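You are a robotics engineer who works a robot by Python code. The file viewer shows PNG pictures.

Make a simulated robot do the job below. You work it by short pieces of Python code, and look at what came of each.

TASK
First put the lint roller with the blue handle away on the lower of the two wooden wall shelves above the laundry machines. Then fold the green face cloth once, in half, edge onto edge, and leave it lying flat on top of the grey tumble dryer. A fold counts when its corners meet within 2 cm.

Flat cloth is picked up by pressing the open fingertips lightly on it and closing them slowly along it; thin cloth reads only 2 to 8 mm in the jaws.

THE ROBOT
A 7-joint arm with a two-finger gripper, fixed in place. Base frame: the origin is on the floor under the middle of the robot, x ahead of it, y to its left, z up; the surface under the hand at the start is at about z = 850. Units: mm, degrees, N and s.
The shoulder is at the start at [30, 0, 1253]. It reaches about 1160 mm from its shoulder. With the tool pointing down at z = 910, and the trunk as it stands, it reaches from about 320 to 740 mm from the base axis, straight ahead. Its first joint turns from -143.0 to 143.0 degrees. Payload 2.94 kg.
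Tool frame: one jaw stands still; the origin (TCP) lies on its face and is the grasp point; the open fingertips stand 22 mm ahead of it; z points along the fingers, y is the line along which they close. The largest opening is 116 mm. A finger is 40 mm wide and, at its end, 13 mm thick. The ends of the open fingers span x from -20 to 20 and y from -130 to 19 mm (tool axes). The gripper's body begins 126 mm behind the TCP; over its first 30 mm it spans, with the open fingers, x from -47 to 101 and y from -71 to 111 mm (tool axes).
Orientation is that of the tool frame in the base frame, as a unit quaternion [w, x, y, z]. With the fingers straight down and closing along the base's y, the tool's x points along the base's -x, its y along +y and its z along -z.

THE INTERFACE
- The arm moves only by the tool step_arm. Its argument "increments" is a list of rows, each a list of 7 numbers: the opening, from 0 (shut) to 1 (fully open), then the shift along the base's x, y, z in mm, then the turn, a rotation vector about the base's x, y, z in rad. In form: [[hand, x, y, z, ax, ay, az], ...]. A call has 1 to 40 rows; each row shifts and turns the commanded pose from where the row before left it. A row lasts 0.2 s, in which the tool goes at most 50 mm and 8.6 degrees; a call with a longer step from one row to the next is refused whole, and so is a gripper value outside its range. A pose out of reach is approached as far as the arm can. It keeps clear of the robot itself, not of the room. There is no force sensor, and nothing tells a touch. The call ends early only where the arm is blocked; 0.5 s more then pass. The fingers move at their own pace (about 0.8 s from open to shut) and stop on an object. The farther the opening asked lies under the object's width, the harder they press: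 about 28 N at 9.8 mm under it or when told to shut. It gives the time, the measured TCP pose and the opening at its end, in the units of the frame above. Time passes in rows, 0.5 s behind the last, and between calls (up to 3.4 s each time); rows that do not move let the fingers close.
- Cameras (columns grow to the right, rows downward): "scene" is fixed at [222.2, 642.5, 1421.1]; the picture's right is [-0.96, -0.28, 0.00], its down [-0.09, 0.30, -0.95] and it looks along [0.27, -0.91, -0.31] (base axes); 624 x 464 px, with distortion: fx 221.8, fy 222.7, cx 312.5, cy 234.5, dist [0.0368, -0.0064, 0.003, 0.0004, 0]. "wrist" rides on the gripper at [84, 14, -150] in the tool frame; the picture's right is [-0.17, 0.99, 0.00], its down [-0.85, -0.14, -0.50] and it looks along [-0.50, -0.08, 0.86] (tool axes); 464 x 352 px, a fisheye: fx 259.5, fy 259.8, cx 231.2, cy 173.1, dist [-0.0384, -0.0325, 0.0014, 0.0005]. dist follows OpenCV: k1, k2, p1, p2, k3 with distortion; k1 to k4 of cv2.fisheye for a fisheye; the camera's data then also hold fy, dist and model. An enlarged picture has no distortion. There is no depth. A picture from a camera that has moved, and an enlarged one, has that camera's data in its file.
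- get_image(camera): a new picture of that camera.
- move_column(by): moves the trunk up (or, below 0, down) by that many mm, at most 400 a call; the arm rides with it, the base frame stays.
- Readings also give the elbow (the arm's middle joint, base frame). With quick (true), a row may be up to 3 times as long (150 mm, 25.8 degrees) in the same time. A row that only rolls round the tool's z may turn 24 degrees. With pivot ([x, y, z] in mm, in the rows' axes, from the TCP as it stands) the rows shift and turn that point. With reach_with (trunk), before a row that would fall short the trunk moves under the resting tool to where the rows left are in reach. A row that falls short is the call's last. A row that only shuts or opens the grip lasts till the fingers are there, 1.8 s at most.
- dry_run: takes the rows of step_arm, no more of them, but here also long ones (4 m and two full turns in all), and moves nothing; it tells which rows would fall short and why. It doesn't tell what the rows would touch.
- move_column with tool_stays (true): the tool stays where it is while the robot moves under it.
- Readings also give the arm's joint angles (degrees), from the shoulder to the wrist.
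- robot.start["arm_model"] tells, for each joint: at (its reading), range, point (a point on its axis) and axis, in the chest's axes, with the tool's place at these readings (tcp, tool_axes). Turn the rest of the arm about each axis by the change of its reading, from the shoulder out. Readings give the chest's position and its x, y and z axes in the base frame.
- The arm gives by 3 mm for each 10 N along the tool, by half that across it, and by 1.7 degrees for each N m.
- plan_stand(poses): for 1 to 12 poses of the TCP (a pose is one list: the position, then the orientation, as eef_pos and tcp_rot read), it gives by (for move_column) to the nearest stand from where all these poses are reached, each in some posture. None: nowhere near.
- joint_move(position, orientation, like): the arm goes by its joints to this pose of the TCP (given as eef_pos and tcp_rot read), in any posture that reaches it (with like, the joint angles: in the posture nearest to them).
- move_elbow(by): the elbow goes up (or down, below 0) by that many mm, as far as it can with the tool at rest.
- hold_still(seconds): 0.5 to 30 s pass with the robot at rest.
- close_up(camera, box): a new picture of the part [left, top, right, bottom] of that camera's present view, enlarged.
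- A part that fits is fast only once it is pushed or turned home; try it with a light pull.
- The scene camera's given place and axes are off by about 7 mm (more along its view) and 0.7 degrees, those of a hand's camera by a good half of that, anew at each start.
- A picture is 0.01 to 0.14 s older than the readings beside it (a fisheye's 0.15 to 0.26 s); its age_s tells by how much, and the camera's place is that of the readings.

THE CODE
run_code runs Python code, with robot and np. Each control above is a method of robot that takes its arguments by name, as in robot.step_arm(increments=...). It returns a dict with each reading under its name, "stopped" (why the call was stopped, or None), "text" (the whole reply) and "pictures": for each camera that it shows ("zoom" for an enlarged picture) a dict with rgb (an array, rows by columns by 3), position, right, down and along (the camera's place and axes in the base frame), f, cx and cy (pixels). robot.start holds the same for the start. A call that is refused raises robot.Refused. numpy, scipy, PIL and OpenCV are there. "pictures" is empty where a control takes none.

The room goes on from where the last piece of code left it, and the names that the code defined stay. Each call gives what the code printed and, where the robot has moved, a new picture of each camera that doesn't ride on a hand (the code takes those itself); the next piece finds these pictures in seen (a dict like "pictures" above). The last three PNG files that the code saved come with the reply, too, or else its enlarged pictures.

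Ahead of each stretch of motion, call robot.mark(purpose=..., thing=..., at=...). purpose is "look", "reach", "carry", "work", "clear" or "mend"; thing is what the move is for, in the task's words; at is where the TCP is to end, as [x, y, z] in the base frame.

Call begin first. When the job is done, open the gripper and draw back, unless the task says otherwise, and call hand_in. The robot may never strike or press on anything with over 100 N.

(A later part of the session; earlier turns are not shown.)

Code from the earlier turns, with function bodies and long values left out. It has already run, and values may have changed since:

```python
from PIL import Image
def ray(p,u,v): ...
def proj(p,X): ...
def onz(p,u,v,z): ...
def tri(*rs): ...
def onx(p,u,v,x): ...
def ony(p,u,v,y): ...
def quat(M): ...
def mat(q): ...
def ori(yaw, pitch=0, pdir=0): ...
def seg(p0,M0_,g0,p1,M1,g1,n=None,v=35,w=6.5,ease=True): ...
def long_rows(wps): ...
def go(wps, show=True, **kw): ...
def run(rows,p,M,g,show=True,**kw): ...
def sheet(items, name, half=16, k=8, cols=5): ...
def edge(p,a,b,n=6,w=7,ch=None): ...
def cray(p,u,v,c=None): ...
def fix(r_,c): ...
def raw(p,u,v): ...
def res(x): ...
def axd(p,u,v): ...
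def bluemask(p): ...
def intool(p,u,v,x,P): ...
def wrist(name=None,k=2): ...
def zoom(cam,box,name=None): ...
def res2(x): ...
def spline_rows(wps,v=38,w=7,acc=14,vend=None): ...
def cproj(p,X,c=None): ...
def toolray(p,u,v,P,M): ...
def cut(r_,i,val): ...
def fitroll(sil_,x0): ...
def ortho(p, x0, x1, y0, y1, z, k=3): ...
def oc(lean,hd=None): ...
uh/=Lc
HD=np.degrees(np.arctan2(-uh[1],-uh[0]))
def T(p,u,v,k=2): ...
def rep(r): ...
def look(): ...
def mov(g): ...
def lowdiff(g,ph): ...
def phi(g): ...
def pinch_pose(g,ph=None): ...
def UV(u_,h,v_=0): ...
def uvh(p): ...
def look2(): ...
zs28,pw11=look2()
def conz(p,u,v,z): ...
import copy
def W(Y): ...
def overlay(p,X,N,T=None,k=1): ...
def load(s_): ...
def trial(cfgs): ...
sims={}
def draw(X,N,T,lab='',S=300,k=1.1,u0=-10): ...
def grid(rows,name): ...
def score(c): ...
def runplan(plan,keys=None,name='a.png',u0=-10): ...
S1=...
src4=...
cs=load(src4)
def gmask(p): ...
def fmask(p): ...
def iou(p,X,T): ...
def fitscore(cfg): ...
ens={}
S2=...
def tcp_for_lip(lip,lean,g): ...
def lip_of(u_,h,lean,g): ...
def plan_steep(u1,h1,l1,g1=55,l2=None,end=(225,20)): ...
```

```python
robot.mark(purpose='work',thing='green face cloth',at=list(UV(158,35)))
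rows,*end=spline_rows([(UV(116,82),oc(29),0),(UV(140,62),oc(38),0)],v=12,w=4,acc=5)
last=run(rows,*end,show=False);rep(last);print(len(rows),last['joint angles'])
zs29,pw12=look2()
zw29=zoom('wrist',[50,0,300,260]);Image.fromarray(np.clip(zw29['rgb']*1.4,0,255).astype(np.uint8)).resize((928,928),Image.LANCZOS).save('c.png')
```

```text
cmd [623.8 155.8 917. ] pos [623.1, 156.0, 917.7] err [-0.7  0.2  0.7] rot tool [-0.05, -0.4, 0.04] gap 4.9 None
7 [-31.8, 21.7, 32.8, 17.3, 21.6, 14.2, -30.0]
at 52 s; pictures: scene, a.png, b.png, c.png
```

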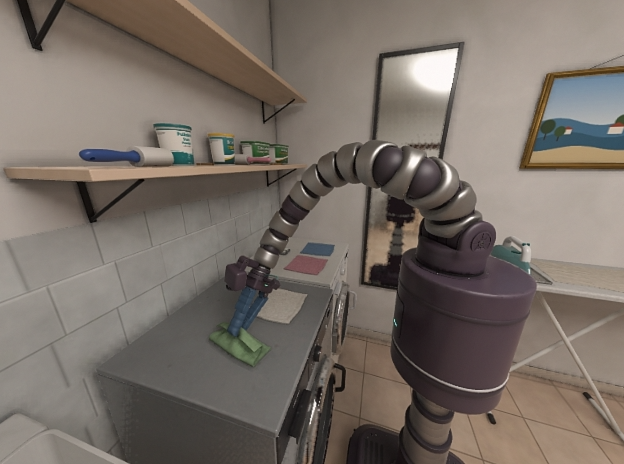

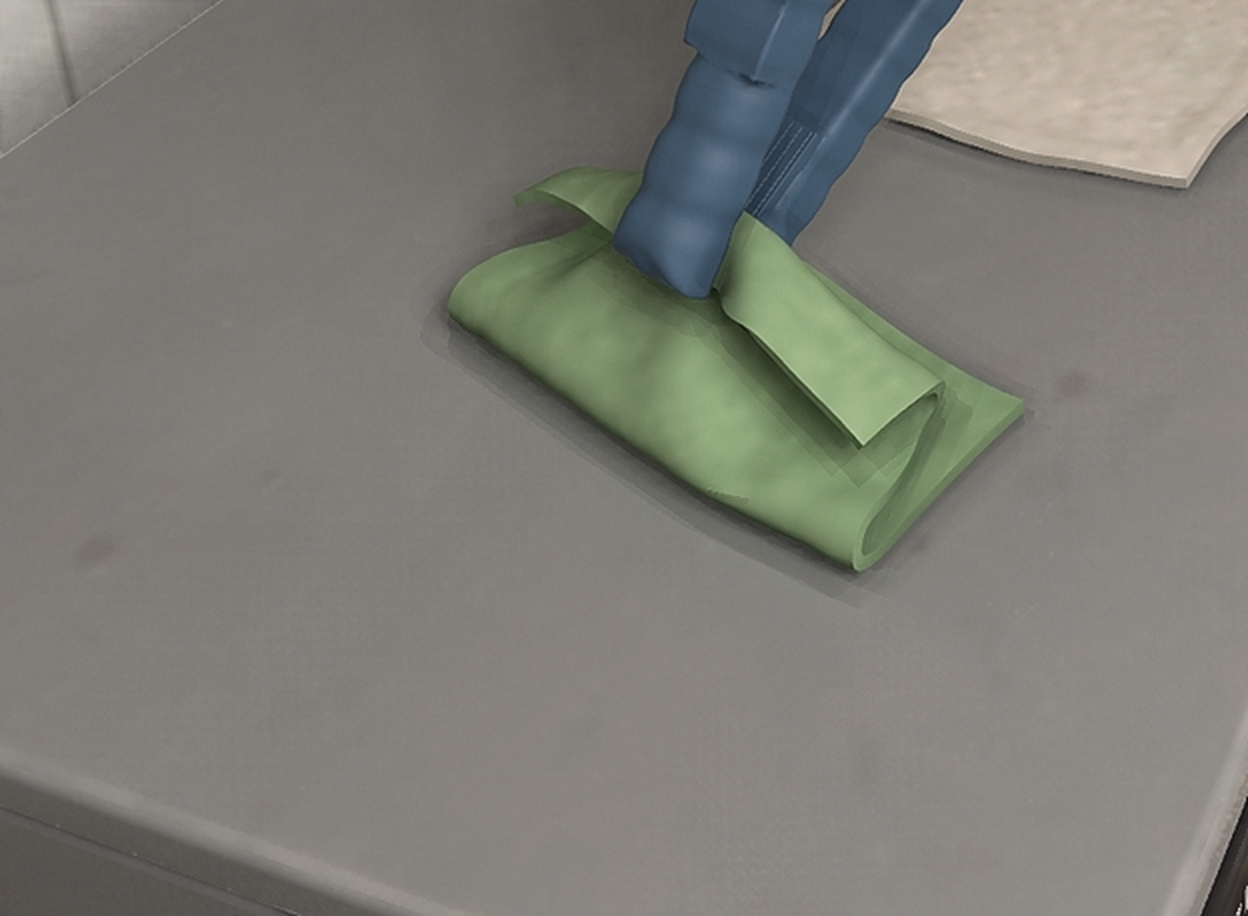

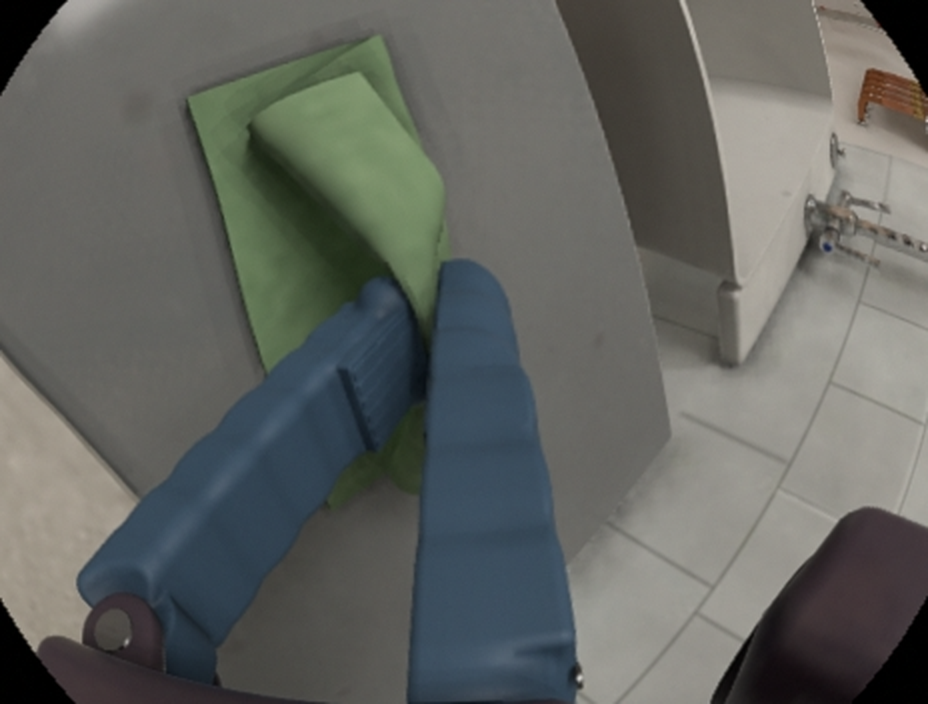

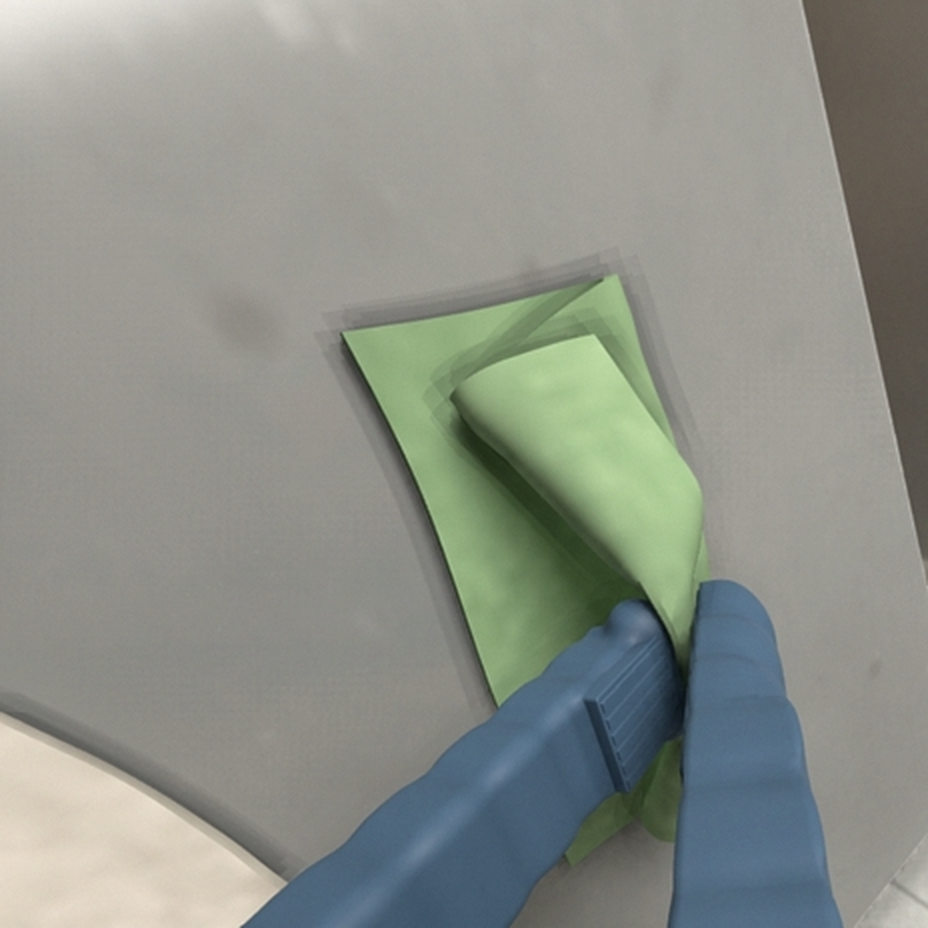

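```python
def tr(a,b,pa=None,pb=None):
    X,e=tri(cray(pa or zs29,a[0]/2,a[1]/2),cray(pb or zw29,b[0]/2,b[1]/2));return uvh(X),e
print('B',tr((863,443),(594,335)),'\ncrease',tr((942,383),(452,395)),'\nA',tr((1022,402),(343,332)),'\nfold',tr((856,545),(619,276)),'\nkink',tr((724,313),(700,492)))
print('D',uvh(conz(zw29,566/2,862/2,859)),'fold base',[uvh(conz(zs29,u_/2,v_/2,858)) for u_,v_ in [(858,570),(650,455),(452,316)]])
for h in (30,40,50,60): print(h,'C',uvh(conz(zs29,516/2,198/2,855+h)))
z_=zoom('scene',[235,335,275,372]);Image.fromarray(np.clip(z_['rgb']*1.4,0,255).astype(np.uint8)).resize((1248,916),Image.LANCZOS).save('a.png')
z_=zoom('scene',[203,318,243,352]);Image.fromarray(np.clip(z_['rgb']*1.4,0,255).astype(np.uint8)).resize((1248,916),Image.LANCZOS).save('b.png')
```

```text
B (array([131.2, -88.7,  25.9]), [1.8, 1.8]) 
crease (array([170.9, -81.5,  13.9]), [1.6, 1.6]) 
A (array([ 188.3, -100. ,    2. ]), [1.1, 1.1]) 
fold (array([ 111.6, -104. ,   11.3]), [0.7, 0.7]) 
kink (array([122.9, -42.1,  56.4]), [6.4, 6.4])
D [193.   91.2   4. ] fold base [array([ 110.1, -104.5,    3. ]), array([101.9, -13.5,   3. ]), array([101.2,  97.6,   3. ])]
30 C [133.5 101.3  30. ]
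40 C [127.1  89.6  40. ]
50 C [120.8  77.8  50. ]
60 C [114.5  66.1  60. ]
at 52 s; pictures: a.png, b.png
```

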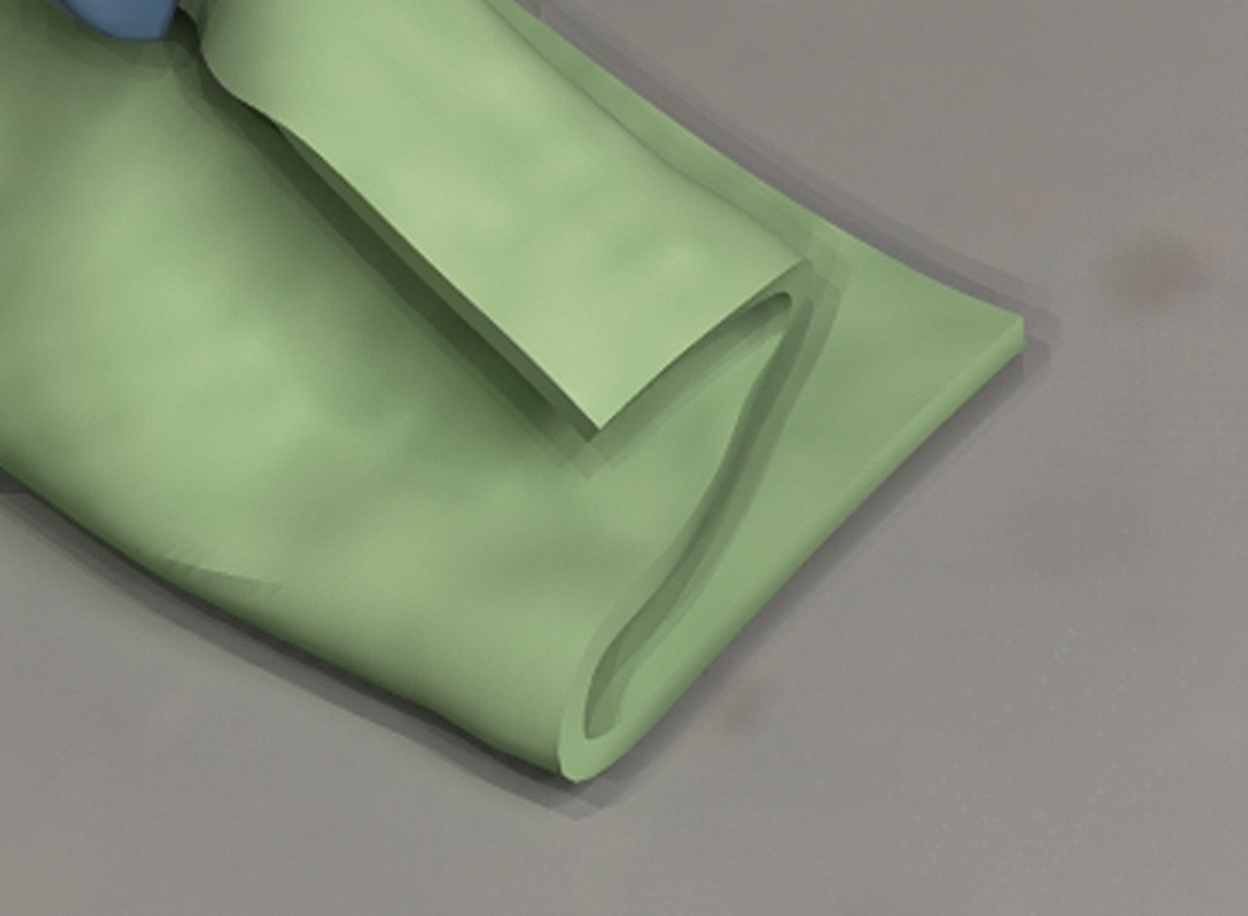

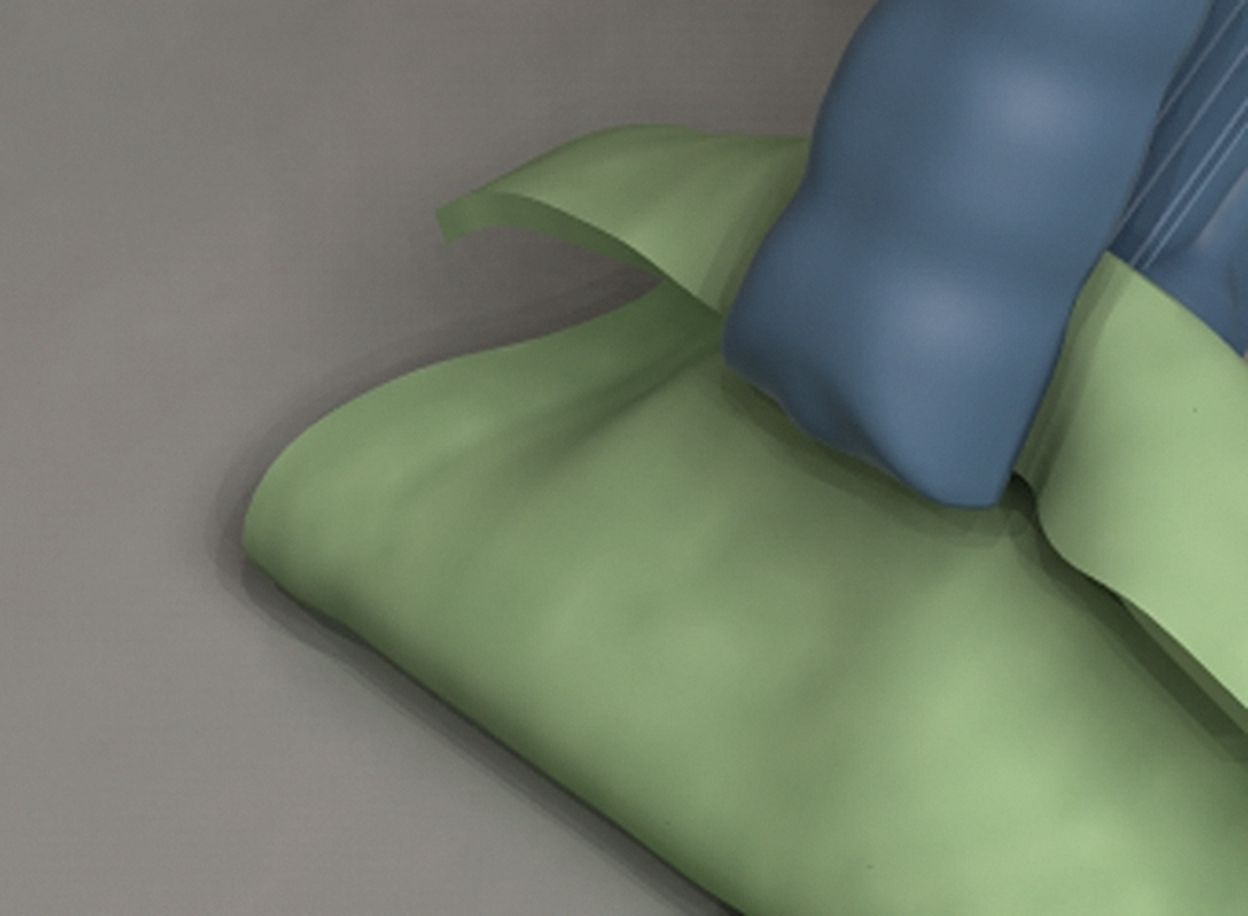

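```python
flat={}
for key in ["{'Lg': 20, 'sh': 0.01}","{'Lg': 17, 'sh': 0.05}","{'N': 13, 'Lg': 17, 'sh': 0.02}"]:
    c,hold=ens[key];c=copy.deepcopy(c)
    for held,path in plan_steep(152,48,42)[:3]: cs.play(c,path,hold if held else None)
    flat[key]=(c,None);G=c.X.reshape(c.N,c.N,3);print(key,G[:5,c.N//2,::2].round(0).tolist())
def tcp_for_tip(tip,lean):
    q=cs.TM(lean)@np.array([0,0,19.]);return tip[0]-q[0],0,tip[1]-q[2]
def sweep(c,lean,pts,g=90,dt=0.25):
    G=c.X.reshape(c.N,c.N,3);e=G[0,c.N//2];ims=[]
    P=[(i*dt,*tcp_for_tip((e[0]+a,b),lean),lean,g) for i,(a,b) in enumerate(pts)]
    for k in range(0,len(P)-1,2):
        cs.play(c,P[k:k+3]);ims.append(draw(c.X,c.N,c.T))
    return ims
rows_=[]
for lean,pts in [(-20,[(-8,30),(-8,7),(0,7),(6,16),(16,26),(30,30),(50,24),(70,22),(80,50)]),(-35,[(-8,30),(-8,7),(3,7),(12,9),(22,14),(32,18),(45,18),(60,18),(80,50)])]:
    for key in flat:
        c=copy.deepcopy(flat[key][0]);rows_.append(sweep(c,lean,pts));print(lean,key,*score(c))
grid(rows_,'a.png')
```

```text
{'Lg': 20, 'sh': 0.01} [[142.0, 10.0], [166.0, 6.0], [142.0, 6.0], [117.0, 6.0], [93.0, 2.0]]
{'Lg': 17, 'sh': 0.05} [[143.0, 10.0], [167.0, 6.0], [143.0, 6.0], [118.0, 6.0], [94.0, 2.0]]
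{'N': 13, 'Lg': 17, 'sh': 0.02} [[117.0, 10.0], [133.0, 10.0], [150.0, 10.0], [165.0, 6.0], [149.0, 6.0]]
-20 {'Lg': 20, 'sh': 0.01} B-A [-49.0, -2.0] C-D [-49.0, -2.0] hmax 10 A [192.0, -98.0]
-20 {'Lg': 17, 'sh': 0.05} B-A [-49.0, -0.0] C-D [-49.0, -0.0] hmax 10 A [193.0, -98.0]
-20 {'N': 13, 'Lg': 17, 'sh': 0.02} B-A [-66.0, 3.0] C-D [-66.0, 5.0] hmax 10 A [192.0, -97.0]
-35 {'Lg': 20, 'sh': 0.01} B-A [-0.0, -2.0] C-D [-0.0, -2.0] hmax 6 A [192.0, -98.0]
-35 {'Lg': 17, 'sh': 0.05} B-A [-0.0, 0.0] C-D [-0.0, 0.0] hmax 6 A [193.0, -98.0]
-35 {'N': 13, 'Lg': 17, 'sh': 0.02} B-A [-52.0, 3.0] C-D [-64.0, 2.0] hmax 22 A [192.0, -97.0]
at 52 s; pictures: none, as the robot has not moved
```

View /workdir/runs/start0/a.png

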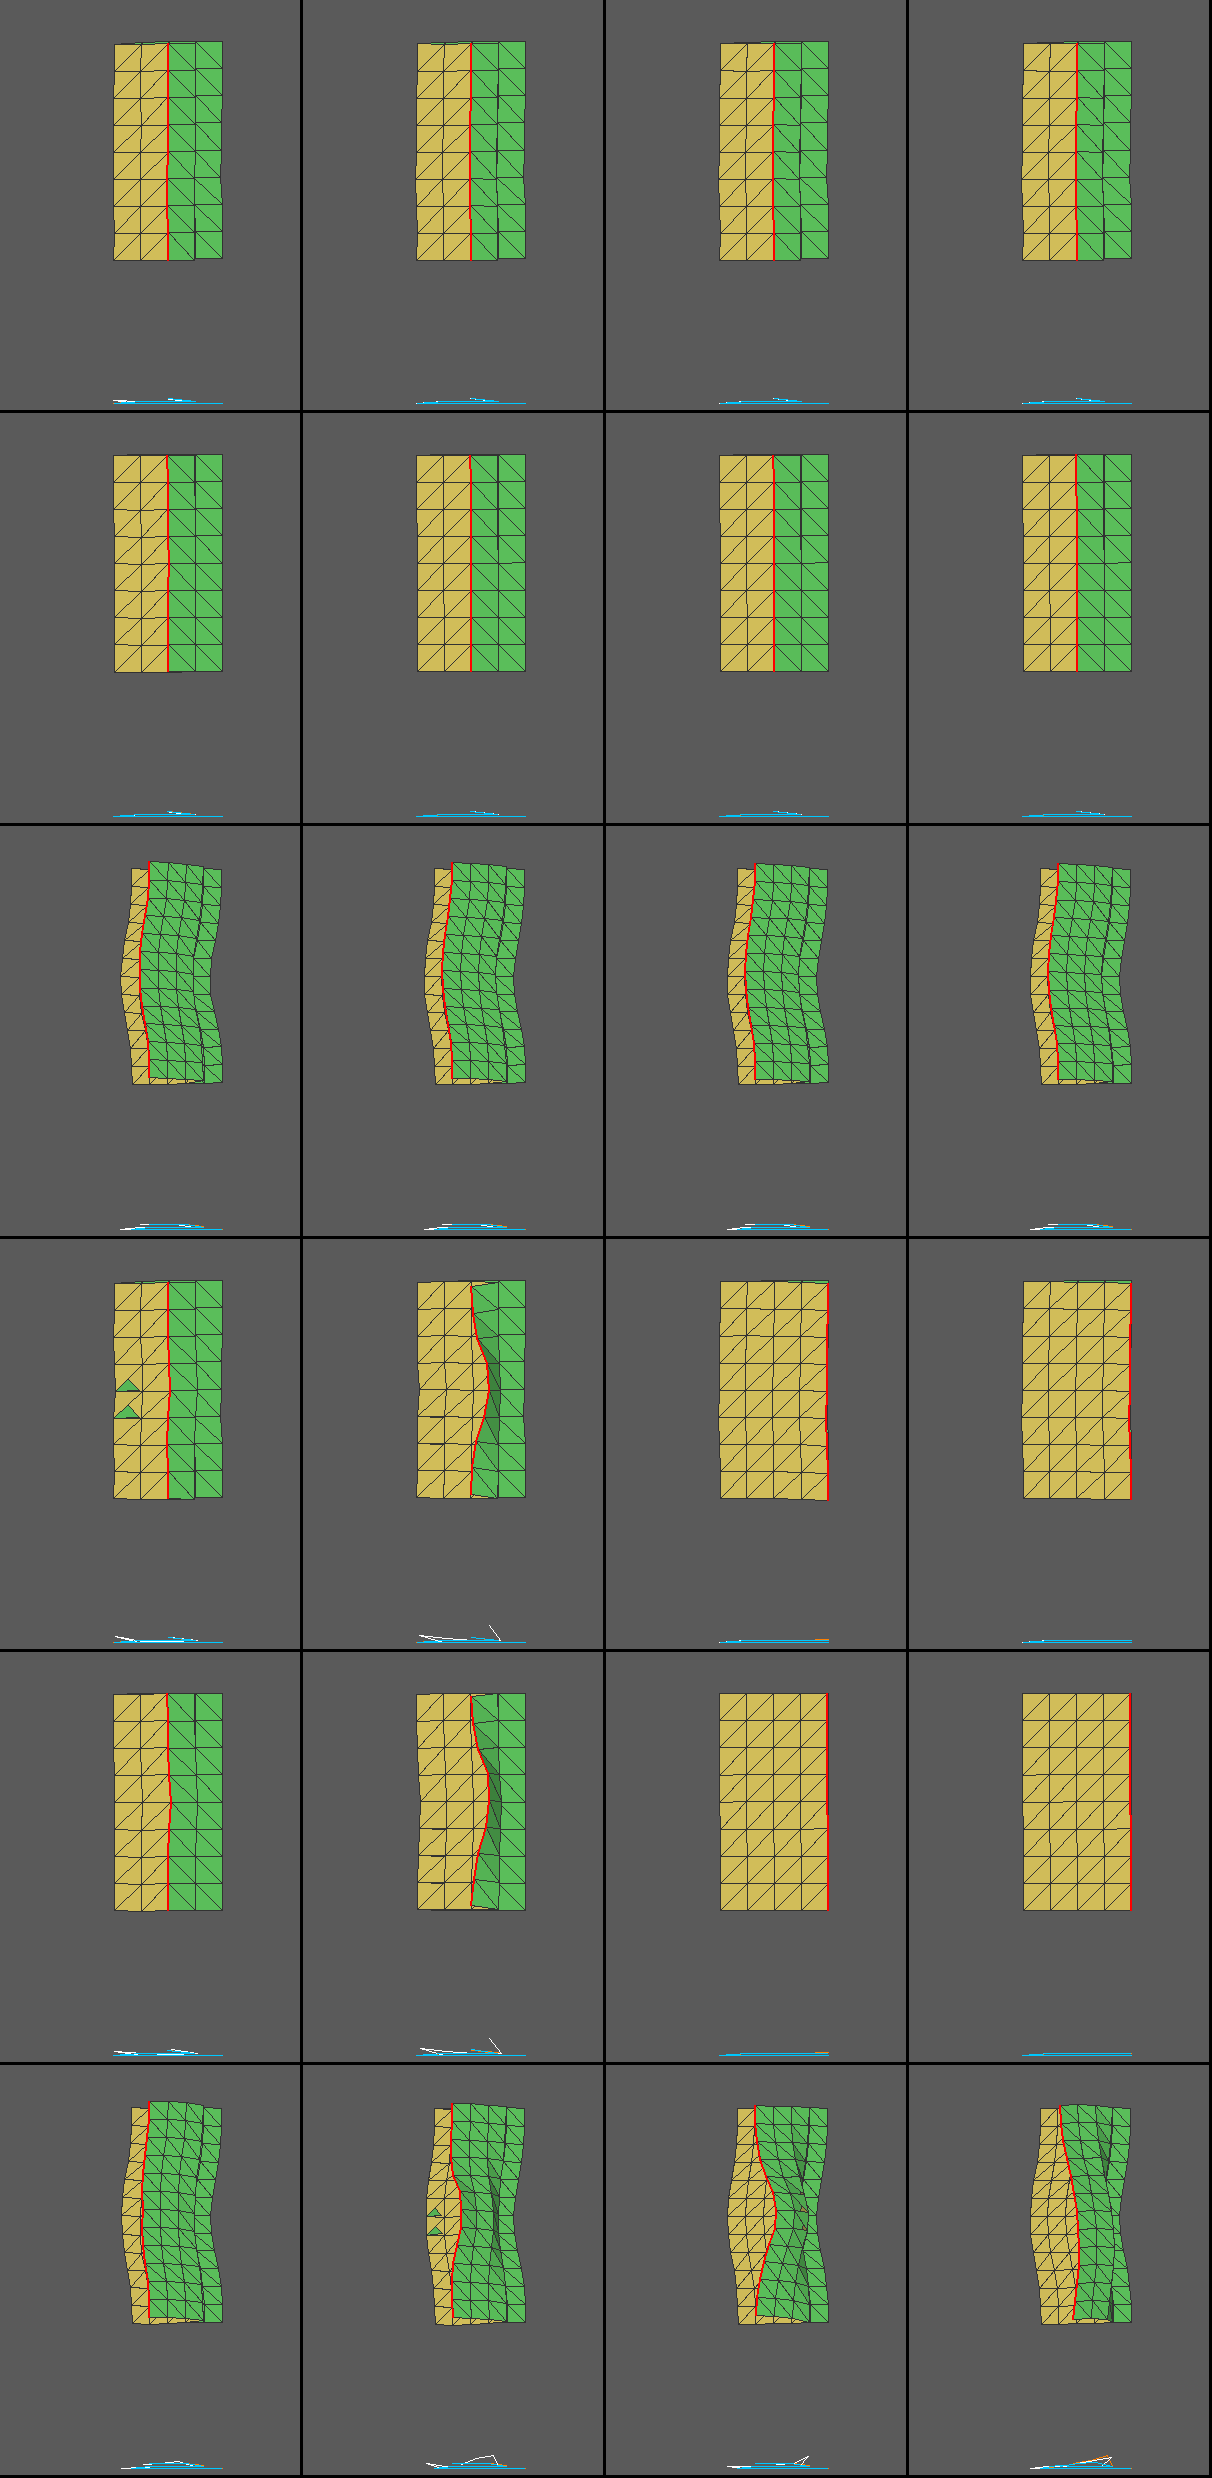

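```python
robot.mark(purpose='work',thing='green face cloth',at=list(UV(124,48)))
rows,*end=spline_rows([(UV(124,48),oc(38,HD-6),0)],v=7,w=3,acc=5)
print(oc(38,HD-6)[:,0]@uh)
last=run(rows,*end,show=False);rep(last);print(len(rows),last['joint angles'])
zs30,pw13=look2()
zw30=zoom('wrist',[50,0,300,260]);Image.fromarray(np.clip(zw30['rgb']*1.4,0,255).astype(np.uint8)).resize((928,928),Image.LANCZOS).save('b.png')
```

```text
-0.10452846326765342
cmd [628.6 171.1 903. ] pos [627.1, 170.3, 903.1] err [-1.5 -0.8  0.1] rot tool [-0.16, -0.13, -0.07] gap 4.9 None
4 [-29.0, 21.9, 30.2, 19.3, 32.7, 11.1, -33.9]
at 54 s; pictures: scene, a.png, b.png
```

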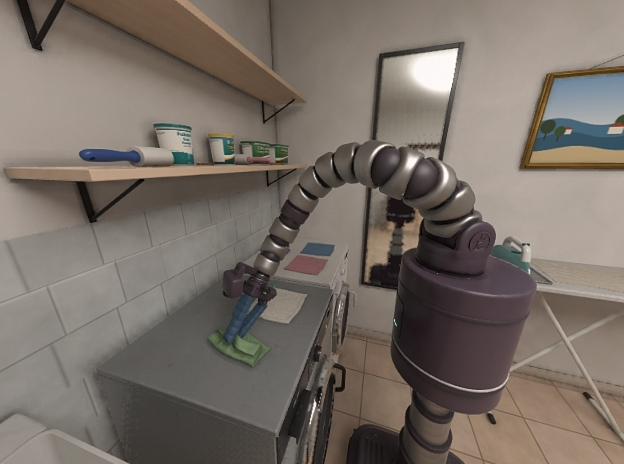

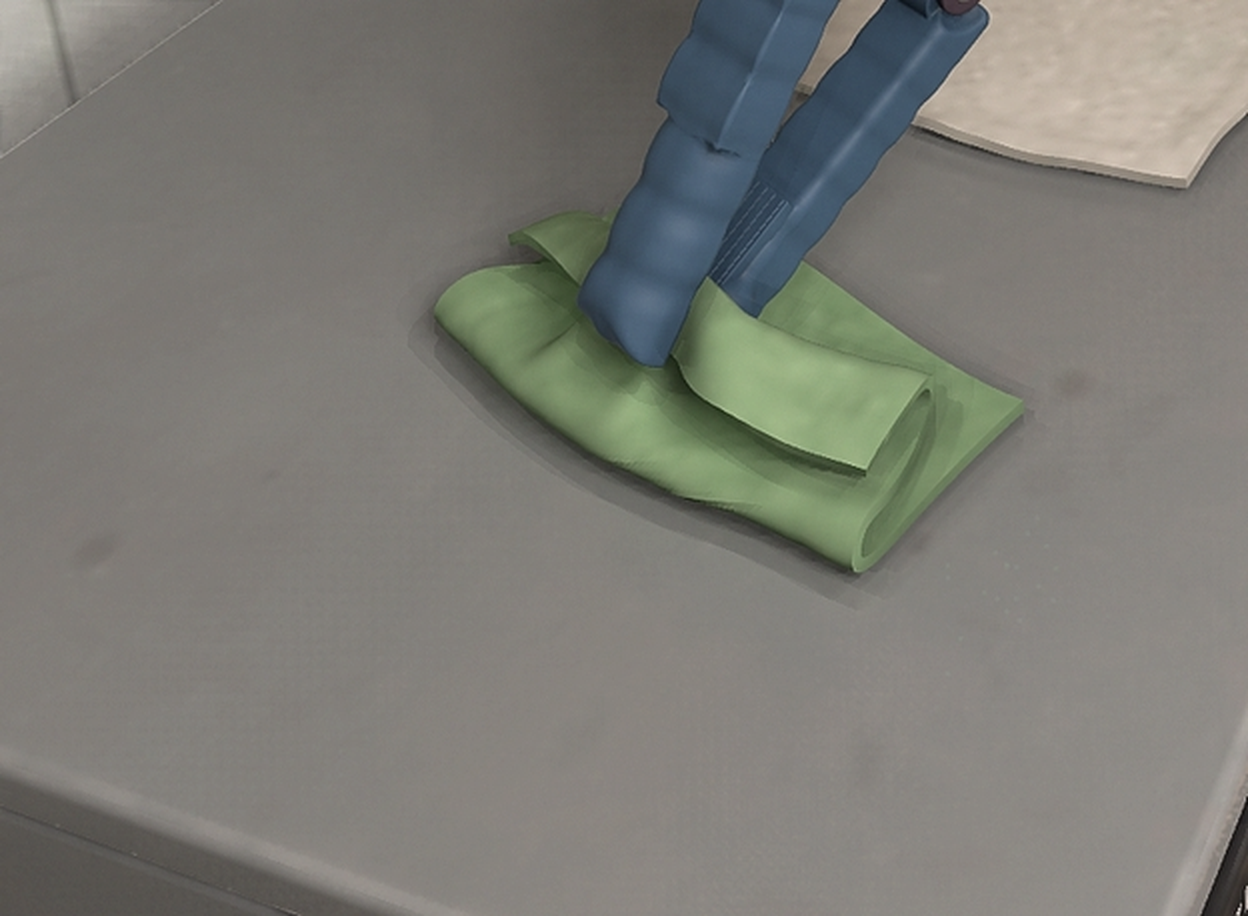

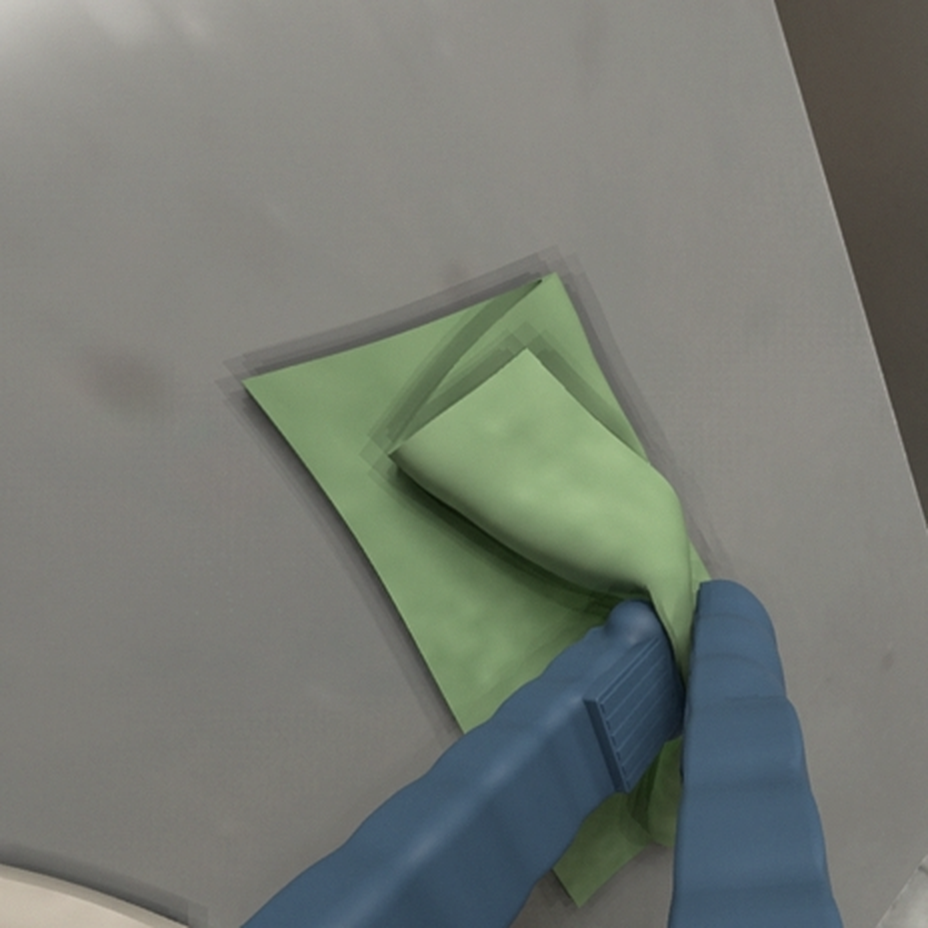

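```python
print('B',tr((866,470),(527,349),zs30,zw30),'\ncrease',tr((927,378),(389,454),zs30,zw30),'\nA',tr((1022,402),(243,381),zs30,zw30),'\nfold',tr((854,540),(556,274),zs30,zw30))
print('D',uvh(conz(zw30,578/2,906/2,859)))
for h in (3,10): print('fold base',[uvh(conz(zs30,u_/2,v_/2,855+h)) for u_,v_ in [(858,572),(770,528),(690,499),(600,457),(520,398),(436,318)]])
for h in (20,30,40): print(h,'C',uvh(conz(zs30,510/2,236/2,855+h)))
z_=zoom('scene',[222,335,275,372]);Image.fromarray(np.clip(z_['rgb']*1.4,0,255).astype(np.uint8)).resize((1248,916),Image.LANCZOS).save('a.png')
```

```text
B (array([129.5, -89.8,  17.2]), [1.0, 1.0]) 
crease (array([169.7, -77. ,  14.7]), [2.5, 2.5]) 
A (array([188.2, -99.8,   2. ]), [0.8, 0.8]) 
fold (array([ 112.2, -103.3,   12.3]), [1.3, 1.3])
D [191.8  93.3   4. ]
fold base [array([ 109.7, -105. ,    3. ]), array([105.1, -69.4,   3. ]), array([ 98.1, -39. ,   3. ]), array([92.2, -0.4,  3. ]), array([92.3, 43.8,  3. ]), array([ 97.4, 101.4,   3. ])]
fold base [array([ 105.7, -110.3,   10. ]), array([101.3, -75.1,  10. ]), array([ 94.3, -45.1,  10. ]), array([88.5, -7. , 10. ]), array([88.6, 36.6, 10. ]), array([93.7, 93.6, 10. ])]
20 C [126.6  97.   20. ]
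30 C [120.5  85.5  30. ]
40 C [114.4  74.1  40. ]
at 54 s; pictures: a.png
```

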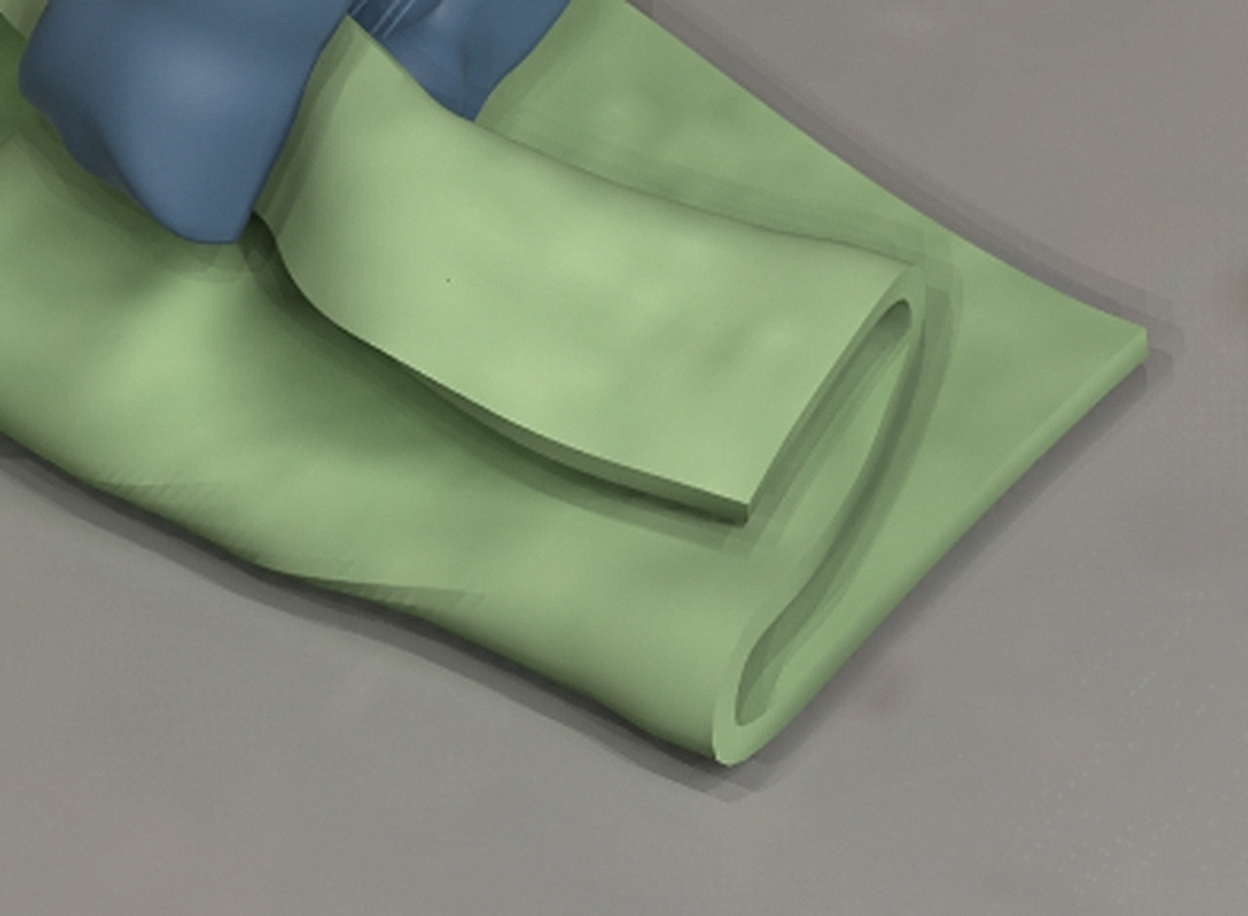

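```python
src5=src4[:src4.index('def pinch')]+r'''
def bary(c,s_,v_):
    X0=c.X0[:,:2];p=np.array([s_,v_]);best=None
    for t in c.T:
        b=np.linalg.solve(np.vstack([X0[t].T,np.ones(3)]),np.r_[p,1])
        if b.min()>-1e-6:
            r=np.zeros(len(X0));r[t]=b;return r
def pinch(c,sa=30):
    N=c.N;c.X[:,0]-=5;vs=(-17,0,17);p=np.array([32,0,17.5]);M=TM(21.5);A=[];Q=[];S=[]
    for v in vs:
        a=sa-c.skew*v
        for s_,q in ((a-14,(-2,3)),(a,(-4,-9)),(a+14,(-6.5,3))):
            A.append(bary(c,s_,v));Q.append([v*M[1,0],q[0],q[1]])
    A=np.array(A);Q=np.array(Q);P0=A@c.X;P1=p+Q@M.T;keep=np.arange(9)%3!=1
    def ex(t,z,M_):
        f=min(1,t/1.0);P=P0+(P1-P0)*f;P[:,2]=P0[:,2]+(P1[:,2]-P0[:,2])*f**0.6
        return (A*0.5,P*0.5) if t<1.1 else (A[keep],P[keep])
    play(c,[(0,-14,0,19,3,62),(0.6,8,0,18.5,10,39),(1.0,29,0,17.5,20,13),(1.2,32,0,17.5,21.5,8),(1.4,32,0,17.5,21.5,8)],extra=ex)
    return A[keep],Q[keep]
'''
cs=load(src5)
REAL=[(1,[(0,92,0,97,22,8),(0.35,116,0,82,29,8),(0.7,140,0,62,38,8),(1.0,140,0,62,38,8)]),(1,[(0,140,0,62,38,8),(0.4,124,0,48,38,8),(0.7,124,0,48,38,8)])]
def side(c,j):
    G=c.X.reshape(c.N,c.N,3);return G[:,j].round(0).astype(int).tolist()
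ens2={};rows_=[]
for cfg in [dict(N=11,Lg=17,sh=.03,skew=.4),dict(N=11,Lg=20,sh=.03,skew=.4),dict(N=11,Lg=16,sh=.03,skew=.4,model='ang'),dict(N=11,Lg=18,sh=.1,skew=.4,diag=0),dict(N=10,Lg=18,sh=.03,skew=.4)]:
    fitscore(cfg);c,hold=sims[str(cfg)][:2];r_=[overlay(zs28,c.X,c.N)]
    for (held,path),pic in zip(REAL,(zs29,zs30)): cs.play(c,path,hold);r_.append(overlay(pic,c.X,c.N))
    print(side(c,0));ens2[str(cfg)]=(c,hold);rows_.append([im.crop((150,30,560,330)) for im in r_])
grid(rows_,'a.png');Image.open('a.png').save('a.png')
```

```text
{'N': 11, 'Lg': 17, 'sh': 0.03, 'skew': 0.4} [6. 9.] [50. 16.] [0.18, 0.33, 0.42] [ 89.7 -32.2  13.9] [87.9 84.8 59.4]
[[90, -55, 3], [100, -38, 2], [110, -21, 2], [108, -40, 2], [103, -60, 2], [102, -79, 2], [112, -96, 2], [130, -103, 2], [150, -102, 2], [170, -100, 2], [189, -99, 2]]
{'N': 11, 'Lg': 20, 'sh': 0.03, 'skew': 0.4} [6. 7.] [35. 21.] [0.18, 0.27, 0.26] [ 67.  -41.5  24.8] [67.4 92.5 84.7]
[[141, -86, 10], [155, -86, 24], [165, -82, 41], [161, -91, 24], [151, -99, 9], [132, -103, 6], [113, -103, 2], [132, -101, 2], [152, -99, 2], [171, -99, 2], [191, -98, 2]]
{'N': 11, 'Lg': 16, 'sh': 0.03, 'skew': 0.4, 'model': 'ang'} [5. 7.] [40.  4.] [0.18, 0.35, 0.42] [ 84.7 -26.3  13.9] [79.9 91.6 74.3]
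[[90, -52, 2], [101, -36, 2], [111, -18, 2], [108, -38, 2], [101, -56, 4], [99, -76, 2], [114, -88, 2], [131, -99, 2], [150, -101, 2], [170, -100, 2], [190, -99, 2]]
{'N': 11, 'Lg': 18, 'sh': 0.1, 'skew': 0.4, 'diag': 0} [ 8. 10.] [41. 69.] [0.19, 0.23, 0.31] [ 54.  -70.6  50.5] [78.6 29.9 48.8]
[[129, -88, 11], [148, -84, 10], [167, -79, 15], [150, -84, 6], [131, -90, 6], [115, -96, 15], [100, -99, 3], [119, -99, 2], [139, -100, 2], [159, -100, 2], [178, -101, 2]]
{'N': 10, 'Lg': 18, 'sh': 0.03, 'skew': 0.4} [9. 9.] [53. 45.] [0.18, 0.37, 0.32] [ 75.2 -60.3  41.1] [47.3 67.6 69.9]
[[99, -75, 8], [116, -84, 19], [135, -91, 26], [142, -90, 6], [121, -96, 6], [101, -102, 2], [122, -102, 2], [144, -100, 2], [166, -99, 2], [188, -99, 2]]
at 54 s; pictures: a.png
```

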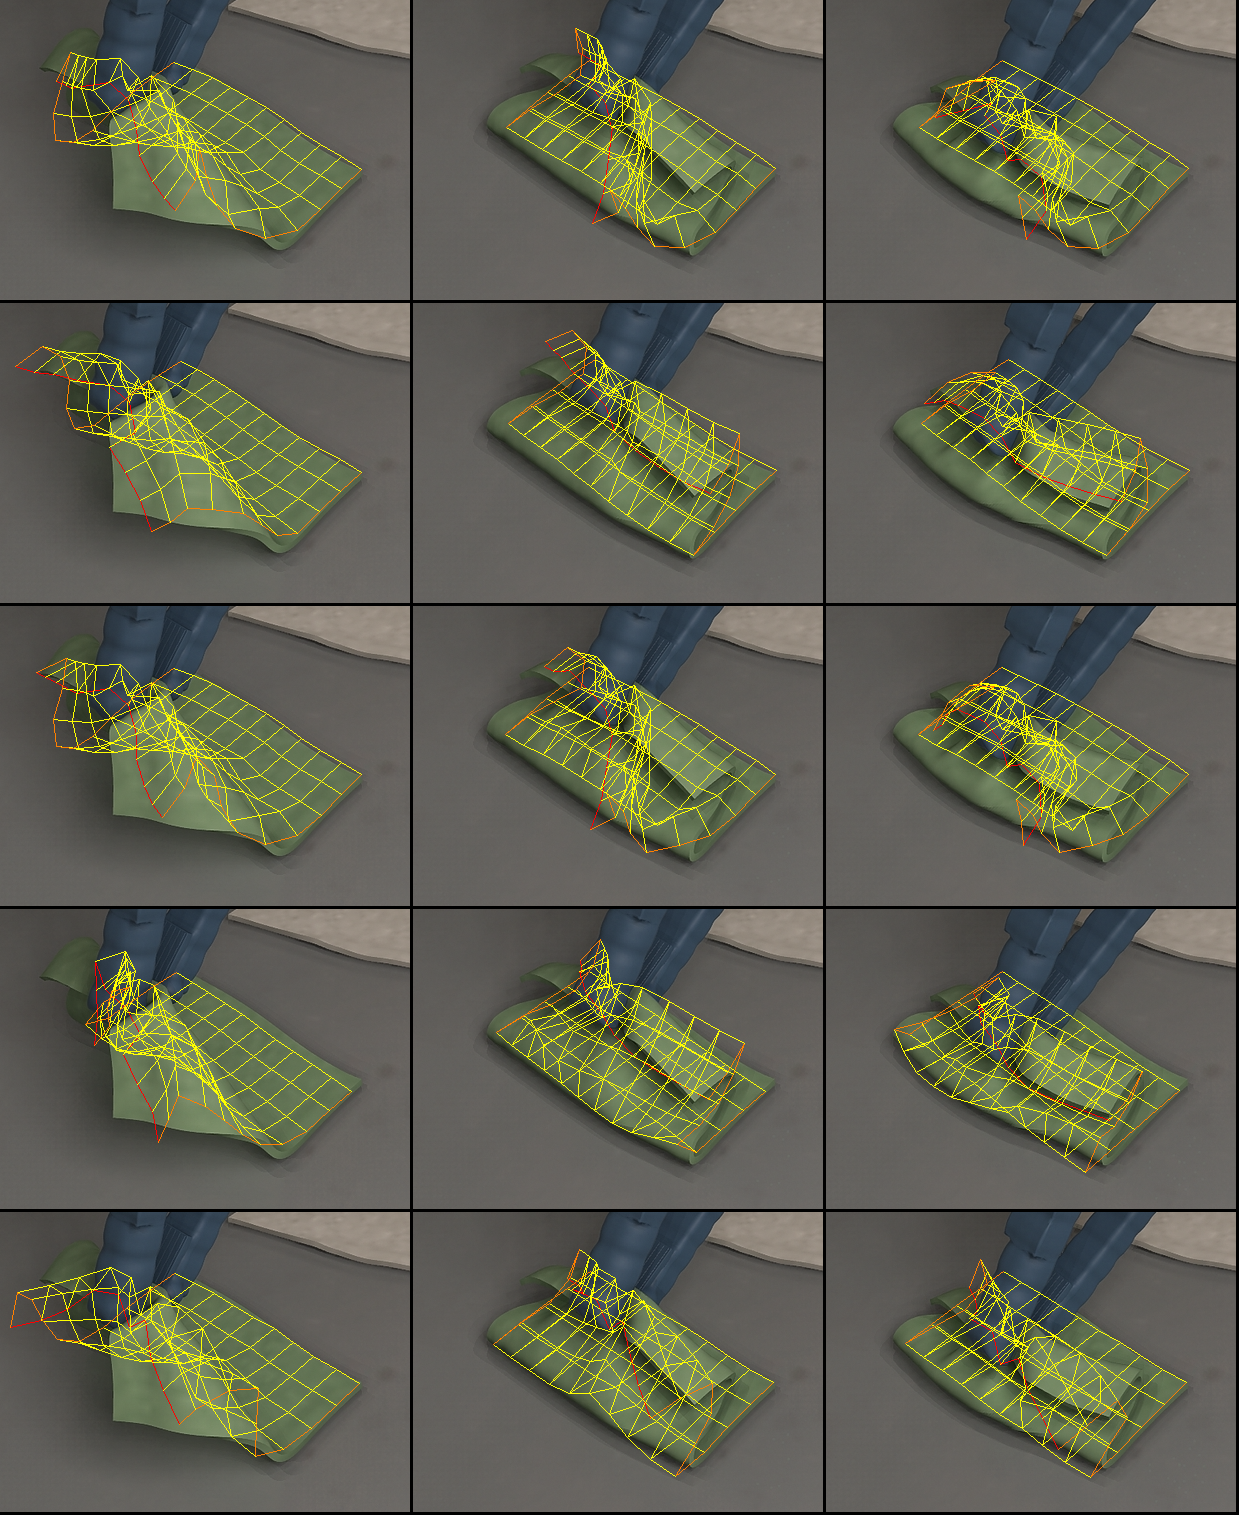

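View /workdir/runs/start0/a.png

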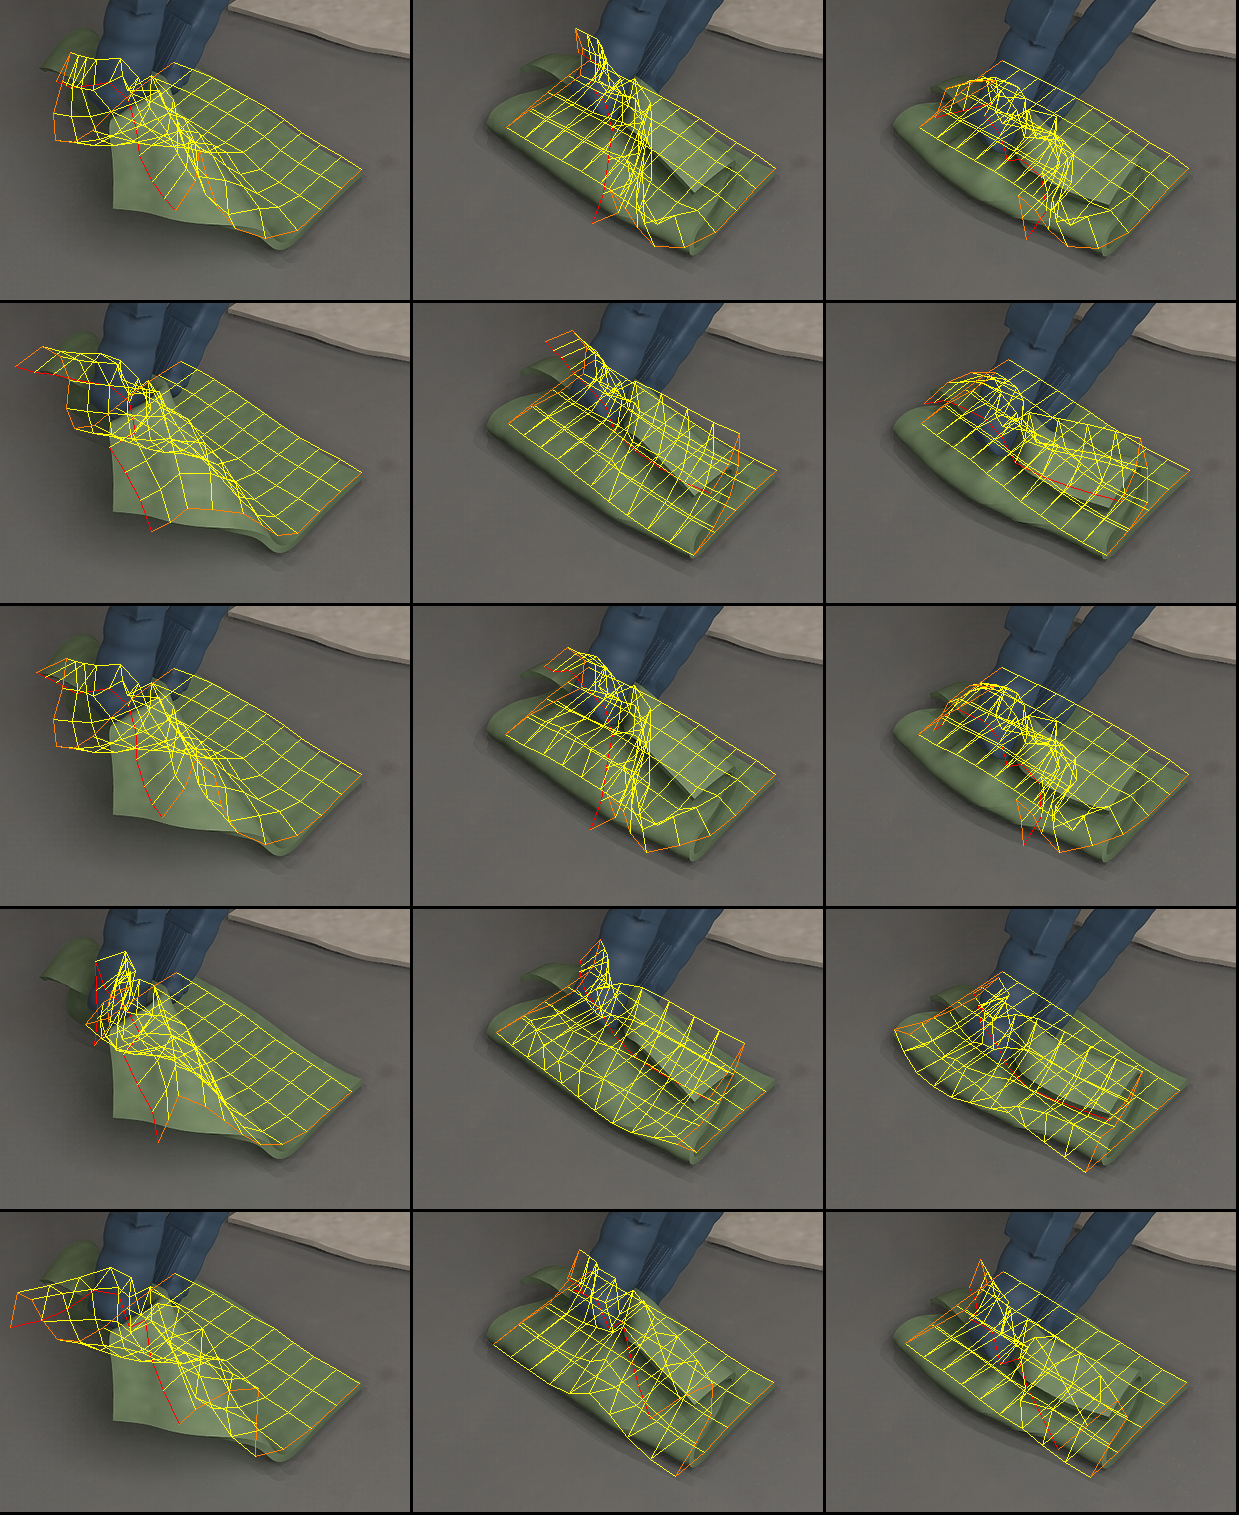

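```python
robot.mark(purpose='work',thing='green face cloth',at=list(UV(98,60,-4)))
rows,*end=spline_rows([(UV(111,57,-2),oc(36,HD-9),0),(UV(98,60,-4),oc(34,HD-12),0)],v=8,w=3,acc=5)
last=run(rows,*end,show=False);rep(last);print(len(rows),last['joint angles'])
zs31,pw14=look2()
def wz(name='b.png'):
    p=zoom('wrist',[50,0,300,260]);Image.fromarray(np.clip(p['rgb']*1.4,0,255).astype(np.uint8)).resize((928,928),Image.LANCZOS).save(name);return p
zw31=wz()
```

```text
cmd [632.4 197.1 915. ] pos [632.2, 198.8, 914.6] err [-0.2  1.7 -0.4] rot tool [-0.05, -0.16, 0.06] gap 4.9 None
5 [-28.2, 20.5, 25.7, 21.3, 34.6, 7.1, -23.7]
at 56 s; pictures: scene, a.png, b.png
```

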